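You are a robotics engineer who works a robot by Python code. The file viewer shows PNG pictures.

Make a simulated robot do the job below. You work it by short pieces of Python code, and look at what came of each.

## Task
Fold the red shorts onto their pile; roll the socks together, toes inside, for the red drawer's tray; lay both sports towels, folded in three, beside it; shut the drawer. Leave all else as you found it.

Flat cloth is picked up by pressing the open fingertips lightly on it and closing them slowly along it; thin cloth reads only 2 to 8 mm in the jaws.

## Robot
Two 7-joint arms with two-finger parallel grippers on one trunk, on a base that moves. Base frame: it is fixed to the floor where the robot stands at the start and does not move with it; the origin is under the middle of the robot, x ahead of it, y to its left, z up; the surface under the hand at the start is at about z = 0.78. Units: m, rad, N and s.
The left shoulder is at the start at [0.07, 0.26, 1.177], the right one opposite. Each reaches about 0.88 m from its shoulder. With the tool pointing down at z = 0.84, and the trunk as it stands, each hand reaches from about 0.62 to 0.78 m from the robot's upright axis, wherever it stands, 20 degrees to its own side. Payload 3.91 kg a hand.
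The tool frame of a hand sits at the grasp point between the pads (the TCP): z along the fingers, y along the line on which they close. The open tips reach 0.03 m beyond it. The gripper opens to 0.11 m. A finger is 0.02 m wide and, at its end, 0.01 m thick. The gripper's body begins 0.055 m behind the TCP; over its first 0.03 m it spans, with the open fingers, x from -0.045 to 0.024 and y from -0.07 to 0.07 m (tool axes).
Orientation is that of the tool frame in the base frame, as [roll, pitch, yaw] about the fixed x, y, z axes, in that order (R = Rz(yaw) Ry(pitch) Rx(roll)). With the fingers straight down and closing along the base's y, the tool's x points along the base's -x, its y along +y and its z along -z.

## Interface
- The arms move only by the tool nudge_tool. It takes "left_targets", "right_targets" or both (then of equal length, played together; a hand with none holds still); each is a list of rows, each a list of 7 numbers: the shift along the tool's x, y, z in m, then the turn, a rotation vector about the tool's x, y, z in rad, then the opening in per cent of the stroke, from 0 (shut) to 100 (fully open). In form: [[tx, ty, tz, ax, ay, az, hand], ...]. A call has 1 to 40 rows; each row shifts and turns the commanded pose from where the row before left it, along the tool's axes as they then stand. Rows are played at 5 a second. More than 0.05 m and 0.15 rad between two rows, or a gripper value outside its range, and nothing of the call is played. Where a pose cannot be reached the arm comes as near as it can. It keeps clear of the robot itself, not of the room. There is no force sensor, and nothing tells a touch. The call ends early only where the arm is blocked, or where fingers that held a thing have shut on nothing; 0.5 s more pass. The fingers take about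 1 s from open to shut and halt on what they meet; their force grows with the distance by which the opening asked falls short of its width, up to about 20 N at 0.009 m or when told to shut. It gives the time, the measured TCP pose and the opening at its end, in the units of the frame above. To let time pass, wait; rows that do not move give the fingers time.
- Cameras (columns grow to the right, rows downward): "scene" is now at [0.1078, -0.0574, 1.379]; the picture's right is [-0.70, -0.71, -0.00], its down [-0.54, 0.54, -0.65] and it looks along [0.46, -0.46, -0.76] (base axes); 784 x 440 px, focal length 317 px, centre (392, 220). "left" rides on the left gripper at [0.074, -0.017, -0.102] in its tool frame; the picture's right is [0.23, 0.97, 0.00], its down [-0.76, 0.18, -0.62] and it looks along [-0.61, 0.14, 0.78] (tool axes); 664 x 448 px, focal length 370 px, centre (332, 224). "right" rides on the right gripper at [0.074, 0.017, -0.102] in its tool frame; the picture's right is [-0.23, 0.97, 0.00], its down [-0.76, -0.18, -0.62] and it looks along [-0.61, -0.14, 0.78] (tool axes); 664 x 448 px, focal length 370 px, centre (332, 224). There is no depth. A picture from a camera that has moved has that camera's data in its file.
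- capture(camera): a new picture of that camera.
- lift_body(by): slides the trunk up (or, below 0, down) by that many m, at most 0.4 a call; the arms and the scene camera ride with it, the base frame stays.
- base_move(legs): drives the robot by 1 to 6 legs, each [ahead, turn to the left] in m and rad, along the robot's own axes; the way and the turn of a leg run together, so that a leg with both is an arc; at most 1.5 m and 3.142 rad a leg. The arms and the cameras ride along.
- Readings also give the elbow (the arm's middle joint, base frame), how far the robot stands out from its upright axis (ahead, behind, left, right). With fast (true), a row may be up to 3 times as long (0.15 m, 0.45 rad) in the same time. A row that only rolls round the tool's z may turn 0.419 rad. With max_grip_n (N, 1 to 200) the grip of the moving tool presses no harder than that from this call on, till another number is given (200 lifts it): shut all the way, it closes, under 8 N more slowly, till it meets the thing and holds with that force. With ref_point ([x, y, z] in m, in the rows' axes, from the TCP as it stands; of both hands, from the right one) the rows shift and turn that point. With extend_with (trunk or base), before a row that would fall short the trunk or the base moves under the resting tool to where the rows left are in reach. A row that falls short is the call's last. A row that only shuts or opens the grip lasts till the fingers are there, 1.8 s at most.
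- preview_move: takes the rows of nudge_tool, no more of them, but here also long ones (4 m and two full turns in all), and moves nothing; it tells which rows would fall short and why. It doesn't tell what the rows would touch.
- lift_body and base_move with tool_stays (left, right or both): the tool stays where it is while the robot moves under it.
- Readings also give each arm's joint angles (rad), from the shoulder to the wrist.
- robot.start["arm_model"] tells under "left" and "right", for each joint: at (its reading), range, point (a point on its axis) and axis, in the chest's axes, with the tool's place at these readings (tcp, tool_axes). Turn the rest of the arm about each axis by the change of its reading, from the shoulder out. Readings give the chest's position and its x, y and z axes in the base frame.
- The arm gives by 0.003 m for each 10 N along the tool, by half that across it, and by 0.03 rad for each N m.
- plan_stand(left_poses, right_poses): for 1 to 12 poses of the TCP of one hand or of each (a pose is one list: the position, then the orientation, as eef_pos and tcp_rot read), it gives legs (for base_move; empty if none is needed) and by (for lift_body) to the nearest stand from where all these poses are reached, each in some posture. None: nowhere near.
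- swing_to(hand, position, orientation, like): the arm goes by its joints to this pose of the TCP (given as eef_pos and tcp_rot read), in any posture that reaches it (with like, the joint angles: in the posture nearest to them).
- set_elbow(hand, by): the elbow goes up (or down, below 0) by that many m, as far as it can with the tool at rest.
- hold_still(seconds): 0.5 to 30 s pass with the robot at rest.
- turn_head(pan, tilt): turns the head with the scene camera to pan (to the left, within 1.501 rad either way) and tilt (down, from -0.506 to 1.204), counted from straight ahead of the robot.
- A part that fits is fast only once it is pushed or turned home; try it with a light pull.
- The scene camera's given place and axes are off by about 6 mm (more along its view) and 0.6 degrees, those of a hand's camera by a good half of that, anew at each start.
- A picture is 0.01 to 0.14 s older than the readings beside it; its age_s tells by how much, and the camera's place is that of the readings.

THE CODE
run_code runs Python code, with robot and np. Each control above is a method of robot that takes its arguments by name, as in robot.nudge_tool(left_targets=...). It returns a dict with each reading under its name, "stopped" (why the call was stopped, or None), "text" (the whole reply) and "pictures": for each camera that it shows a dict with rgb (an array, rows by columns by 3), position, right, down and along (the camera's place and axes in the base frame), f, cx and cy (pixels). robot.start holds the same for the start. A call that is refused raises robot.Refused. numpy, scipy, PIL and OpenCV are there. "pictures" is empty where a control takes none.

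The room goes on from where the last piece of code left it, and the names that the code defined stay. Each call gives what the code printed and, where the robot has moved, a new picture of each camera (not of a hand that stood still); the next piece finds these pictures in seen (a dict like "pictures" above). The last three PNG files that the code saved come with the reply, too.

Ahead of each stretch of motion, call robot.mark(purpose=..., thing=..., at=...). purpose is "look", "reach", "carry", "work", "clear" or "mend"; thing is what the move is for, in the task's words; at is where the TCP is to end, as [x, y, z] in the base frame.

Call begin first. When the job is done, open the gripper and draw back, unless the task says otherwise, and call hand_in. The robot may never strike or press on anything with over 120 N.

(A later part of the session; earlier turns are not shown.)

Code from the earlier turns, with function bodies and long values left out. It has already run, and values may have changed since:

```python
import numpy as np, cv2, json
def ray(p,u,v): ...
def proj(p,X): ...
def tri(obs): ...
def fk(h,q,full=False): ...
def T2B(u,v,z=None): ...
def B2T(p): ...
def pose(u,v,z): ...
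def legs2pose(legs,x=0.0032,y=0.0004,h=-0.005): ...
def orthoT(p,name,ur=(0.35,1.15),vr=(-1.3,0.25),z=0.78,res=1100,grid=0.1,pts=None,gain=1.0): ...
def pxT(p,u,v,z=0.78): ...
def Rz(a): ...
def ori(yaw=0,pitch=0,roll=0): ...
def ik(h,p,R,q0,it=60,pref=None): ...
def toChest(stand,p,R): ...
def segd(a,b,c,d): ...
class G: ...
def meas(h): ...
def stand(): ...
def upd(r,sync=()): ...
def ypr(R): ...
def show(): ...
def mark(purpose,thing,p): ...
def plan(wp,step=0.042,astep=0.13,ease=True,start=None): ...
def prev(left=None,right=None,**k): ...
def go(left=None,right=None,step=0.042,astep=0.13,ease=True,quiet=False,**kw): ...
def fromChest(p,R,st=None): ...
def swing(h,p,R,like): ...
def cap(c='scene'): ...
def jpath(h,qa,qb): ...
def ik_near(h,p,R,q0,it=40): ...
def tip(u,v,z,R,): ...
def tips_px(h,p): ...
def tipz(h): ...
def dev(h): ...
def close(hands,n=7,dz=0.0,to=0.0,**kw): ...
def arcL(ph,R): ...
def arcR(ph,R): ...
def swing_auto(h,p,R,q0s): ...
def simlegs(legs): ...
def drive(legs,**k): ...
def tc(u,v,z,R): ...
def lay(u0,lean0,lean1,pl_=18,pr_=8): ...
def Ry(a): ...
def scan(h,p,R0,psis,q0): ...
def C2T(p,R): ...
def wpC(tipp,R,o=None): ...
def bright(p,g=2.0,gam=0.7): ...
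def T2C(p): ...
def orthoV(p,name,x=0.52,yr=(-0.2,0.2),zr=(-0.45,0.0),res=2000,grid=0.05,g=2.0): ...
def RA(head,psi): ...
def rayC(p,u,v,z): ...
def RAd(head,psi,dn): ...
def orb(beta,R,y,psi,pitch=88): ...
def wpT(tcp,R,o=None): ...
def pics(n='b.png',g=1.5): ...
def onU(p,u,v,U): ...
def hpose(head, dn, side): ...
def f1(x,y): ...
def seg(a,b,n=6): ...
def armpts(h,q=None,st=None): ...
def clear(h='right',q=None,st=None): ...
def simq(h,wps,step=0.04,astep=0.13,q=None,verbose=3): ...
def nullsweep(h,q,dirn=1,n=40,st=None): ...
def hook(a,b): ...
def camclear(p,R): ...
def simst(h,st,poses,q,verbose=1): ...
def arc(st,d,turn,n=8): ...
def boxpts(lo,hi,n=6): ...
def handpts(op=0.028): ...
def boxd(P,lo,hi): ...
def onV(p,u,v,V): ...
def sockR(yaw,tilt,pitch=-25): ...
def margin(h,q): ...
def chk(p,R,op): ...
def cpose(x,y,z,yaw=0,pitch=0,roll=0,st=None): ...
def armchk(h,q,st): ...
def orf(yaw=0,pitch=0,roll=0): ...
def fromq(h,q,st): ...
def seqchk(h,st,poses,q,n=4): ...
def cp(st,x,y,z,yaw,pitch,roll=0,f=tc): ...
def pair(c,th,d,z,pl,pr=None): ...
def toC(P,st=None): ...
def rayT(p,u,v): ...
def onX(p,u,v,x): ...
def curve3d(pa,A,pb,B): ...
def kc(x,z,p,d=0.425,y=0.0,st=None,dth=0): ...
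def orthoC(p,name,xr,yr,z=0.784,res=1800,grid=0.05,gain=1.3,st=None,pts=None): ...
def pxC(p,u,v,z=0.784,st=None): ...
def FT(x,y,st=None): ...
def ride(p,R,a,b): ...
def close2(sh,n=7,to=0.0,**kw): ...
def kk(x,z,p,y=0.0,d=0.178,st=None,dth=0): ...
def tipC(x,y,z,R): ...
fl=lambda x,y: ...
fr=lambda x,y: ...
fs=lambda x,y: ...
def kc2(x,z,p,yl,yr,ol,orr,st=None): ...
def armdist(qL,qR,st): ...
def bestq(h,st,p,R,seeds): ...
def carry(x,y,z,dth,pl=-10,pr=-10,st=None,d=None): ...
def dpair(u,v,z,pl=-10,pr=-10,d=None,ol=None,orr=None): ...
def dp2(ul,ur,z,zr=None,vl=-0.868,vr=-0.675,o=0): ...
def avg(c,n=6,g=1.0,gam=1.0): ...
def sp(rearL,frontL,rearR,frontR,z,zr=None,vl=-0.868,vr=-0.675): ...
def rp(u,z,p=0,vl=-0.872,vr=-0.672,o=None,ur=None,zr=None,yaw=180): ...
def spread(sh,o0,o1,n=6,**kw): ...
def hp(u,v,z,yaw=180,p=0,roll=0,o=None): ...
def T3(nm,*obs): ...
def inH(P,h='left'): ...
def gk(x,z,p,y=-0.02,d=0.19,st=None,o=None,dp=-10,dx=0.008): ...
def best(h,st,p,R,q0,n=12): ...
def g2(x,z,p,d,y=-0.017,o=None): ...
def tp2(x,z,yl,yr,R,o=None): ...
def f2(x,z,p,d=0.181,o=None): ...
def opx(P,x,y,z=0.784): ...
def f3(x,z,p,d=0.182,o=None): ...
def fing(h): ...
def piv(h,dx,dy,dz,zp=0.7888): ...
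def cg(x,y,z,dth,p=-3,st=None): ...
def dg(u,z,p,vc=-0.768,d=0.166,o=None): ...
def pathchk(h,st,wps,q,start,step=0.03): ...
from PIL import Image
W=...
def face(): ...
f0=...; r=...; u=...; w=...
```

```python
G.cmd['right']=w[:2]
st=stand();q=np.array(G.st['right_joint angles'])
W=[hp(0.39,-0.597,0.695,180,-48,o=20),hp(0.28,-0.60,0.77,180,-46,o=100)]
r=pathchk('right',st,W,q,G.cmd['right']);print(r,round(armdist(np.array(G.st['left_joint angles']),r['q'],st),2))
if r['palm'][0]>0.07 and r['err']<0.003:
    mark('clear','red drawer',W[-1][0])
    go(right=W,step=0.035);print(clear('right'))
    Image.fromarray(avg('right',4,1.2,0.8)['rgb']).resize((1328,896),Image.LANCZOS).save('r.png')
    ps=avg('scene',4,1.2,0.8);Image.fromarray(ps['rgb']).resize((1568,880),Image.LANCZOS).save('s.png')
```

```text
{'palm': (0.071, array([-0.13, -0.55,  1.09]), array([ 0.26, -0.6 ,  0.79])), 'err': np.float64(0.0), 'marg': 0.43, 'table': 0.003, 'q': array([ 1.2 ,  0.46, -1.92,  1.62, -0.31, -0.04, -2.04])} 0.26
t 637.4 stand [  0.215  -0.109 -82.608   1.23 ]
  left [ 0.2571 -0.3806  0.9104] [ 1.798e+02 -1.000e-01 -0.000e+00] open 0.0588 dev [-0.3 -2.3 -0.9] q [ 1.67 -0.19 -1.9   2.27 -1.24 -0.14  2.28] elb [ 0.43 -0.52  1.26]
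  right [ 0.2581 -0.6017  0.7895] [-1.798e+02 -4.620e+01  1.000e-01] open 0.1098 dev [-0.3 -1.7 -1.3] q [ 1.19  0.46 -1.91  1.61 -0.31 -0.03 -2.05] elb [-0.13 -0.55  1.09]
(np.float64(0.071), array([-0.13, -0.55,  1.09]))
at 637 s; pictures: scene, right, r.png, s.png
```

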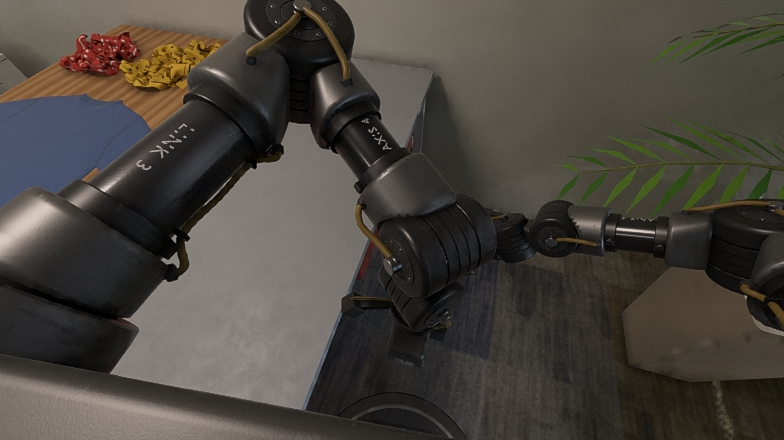

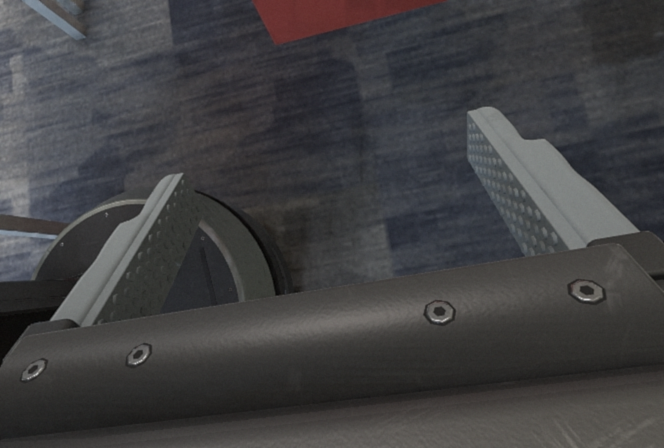

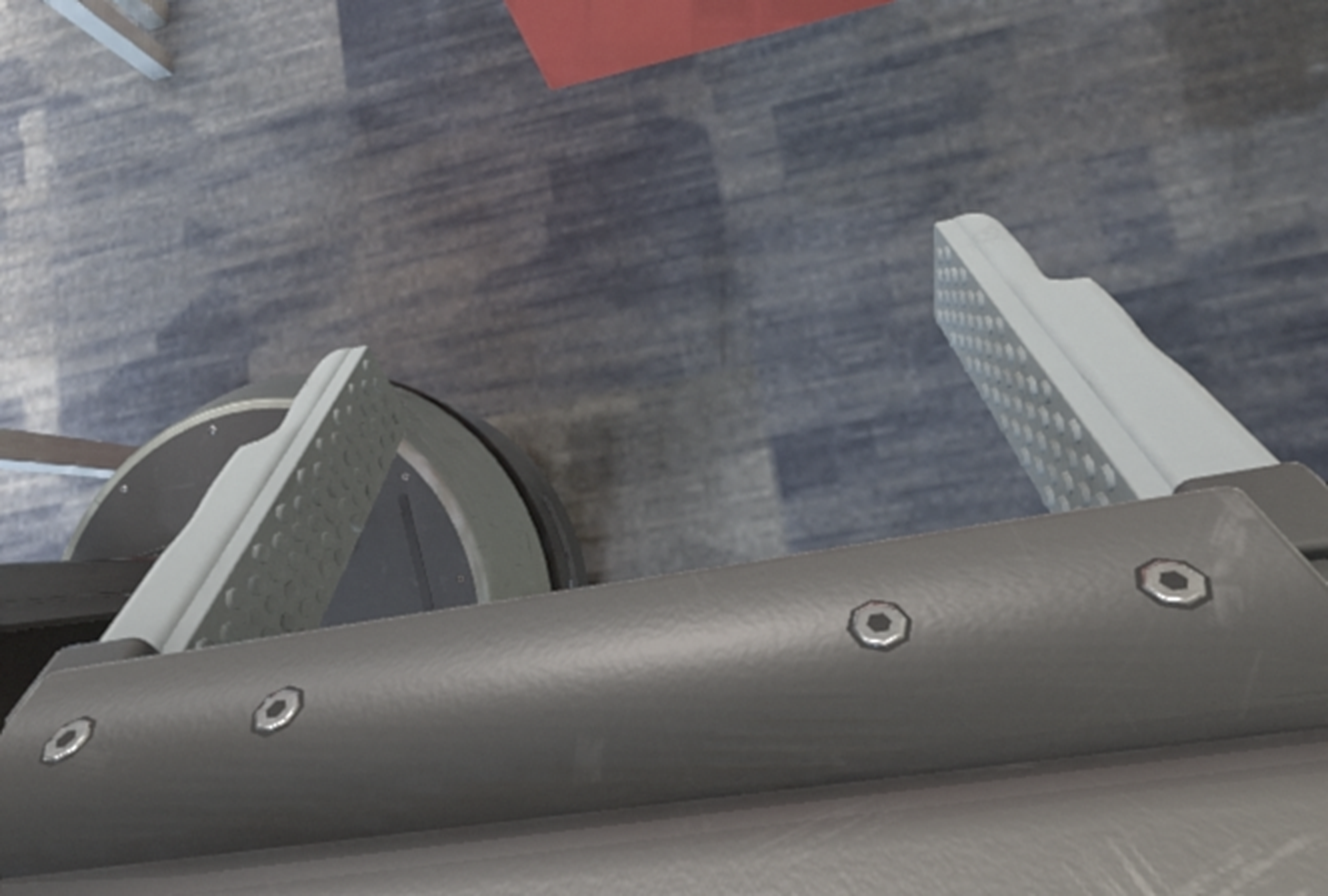

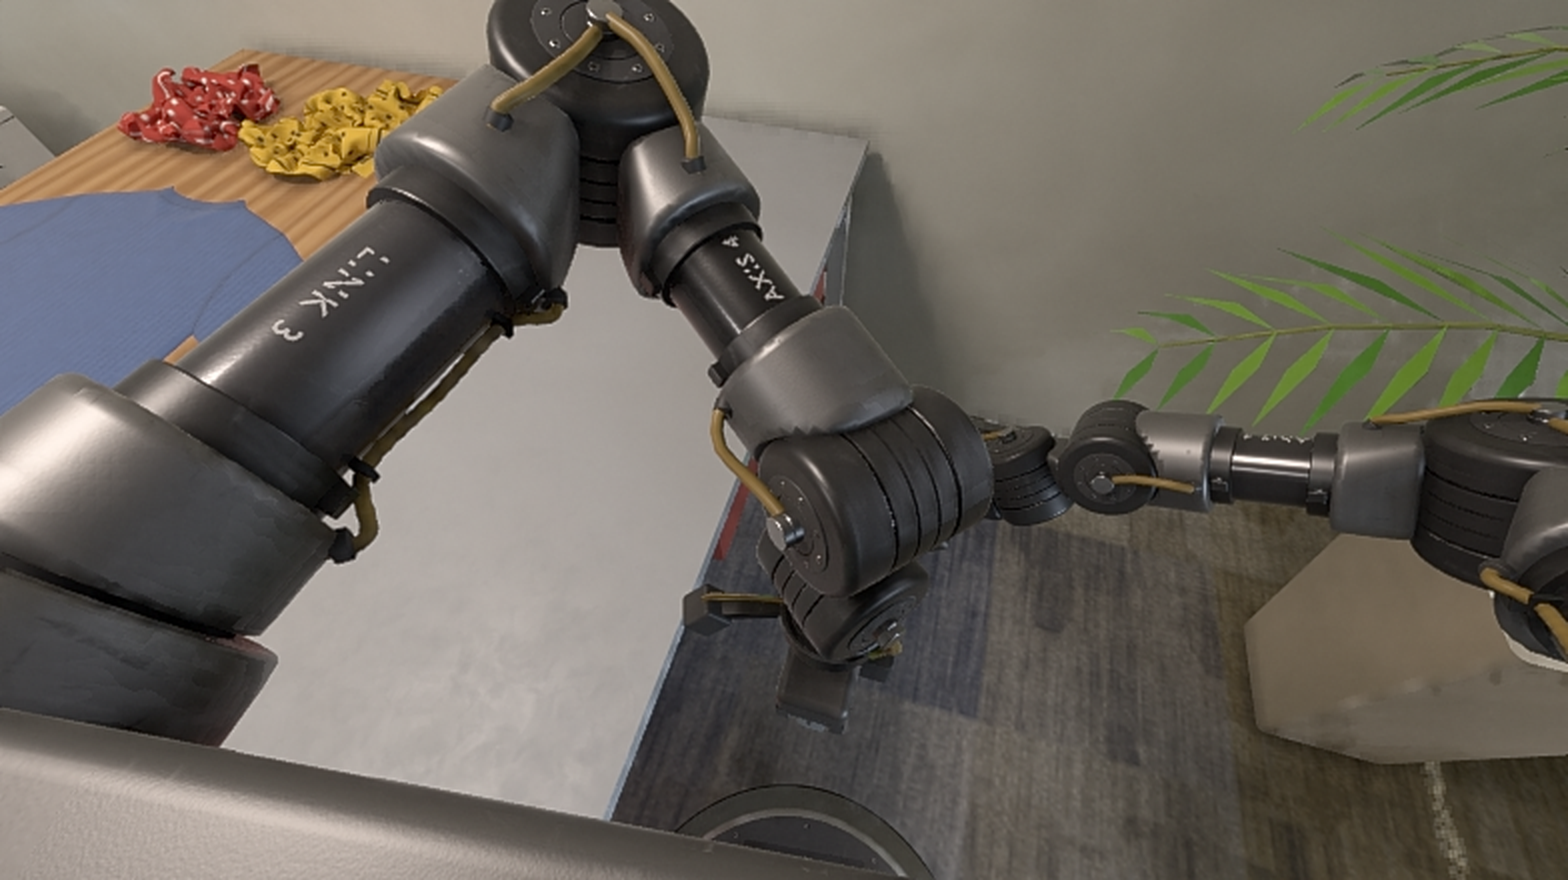

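```python
pr=seen['right']
for z in (0.635,0.64,0.645):
    print(z,np.round(pxT(pr,277,44,z),3),np.round(pxT(pr,440,1,z),3),np.round(pxT(ps,727/2,558/2,z),3))
print(np.round(tri([(pr,277,44),(ps,727/2,558/2)])[0] if isinstance(tri([(pr,277,44),(ps,727/2,558/2)]),tuple) else tri([(pr,277,44),(ps,727/2,558/2)]),3))
```

```text
0.635 [ 0.435 -0.555  0.635] [ 0.436 -0.69   0.635] [ 0.418 -0.565  0.635]
0.64 [ 0.431 -0.556  0.64 ] [ 0.432 -0.689  0.64 ] [ 0.417 -0.563  0.64 ]
0.645 [ 0.428 -0.557  0.645] [ 0.429 -0.688  0.645] [ 0.416 -0.561  0.645]
[ 0.298 -0.629  0.657]
at 637 s; pictures: none, as the robot has not moved
```

Request:
hand_in()

```text
Handed in.
```

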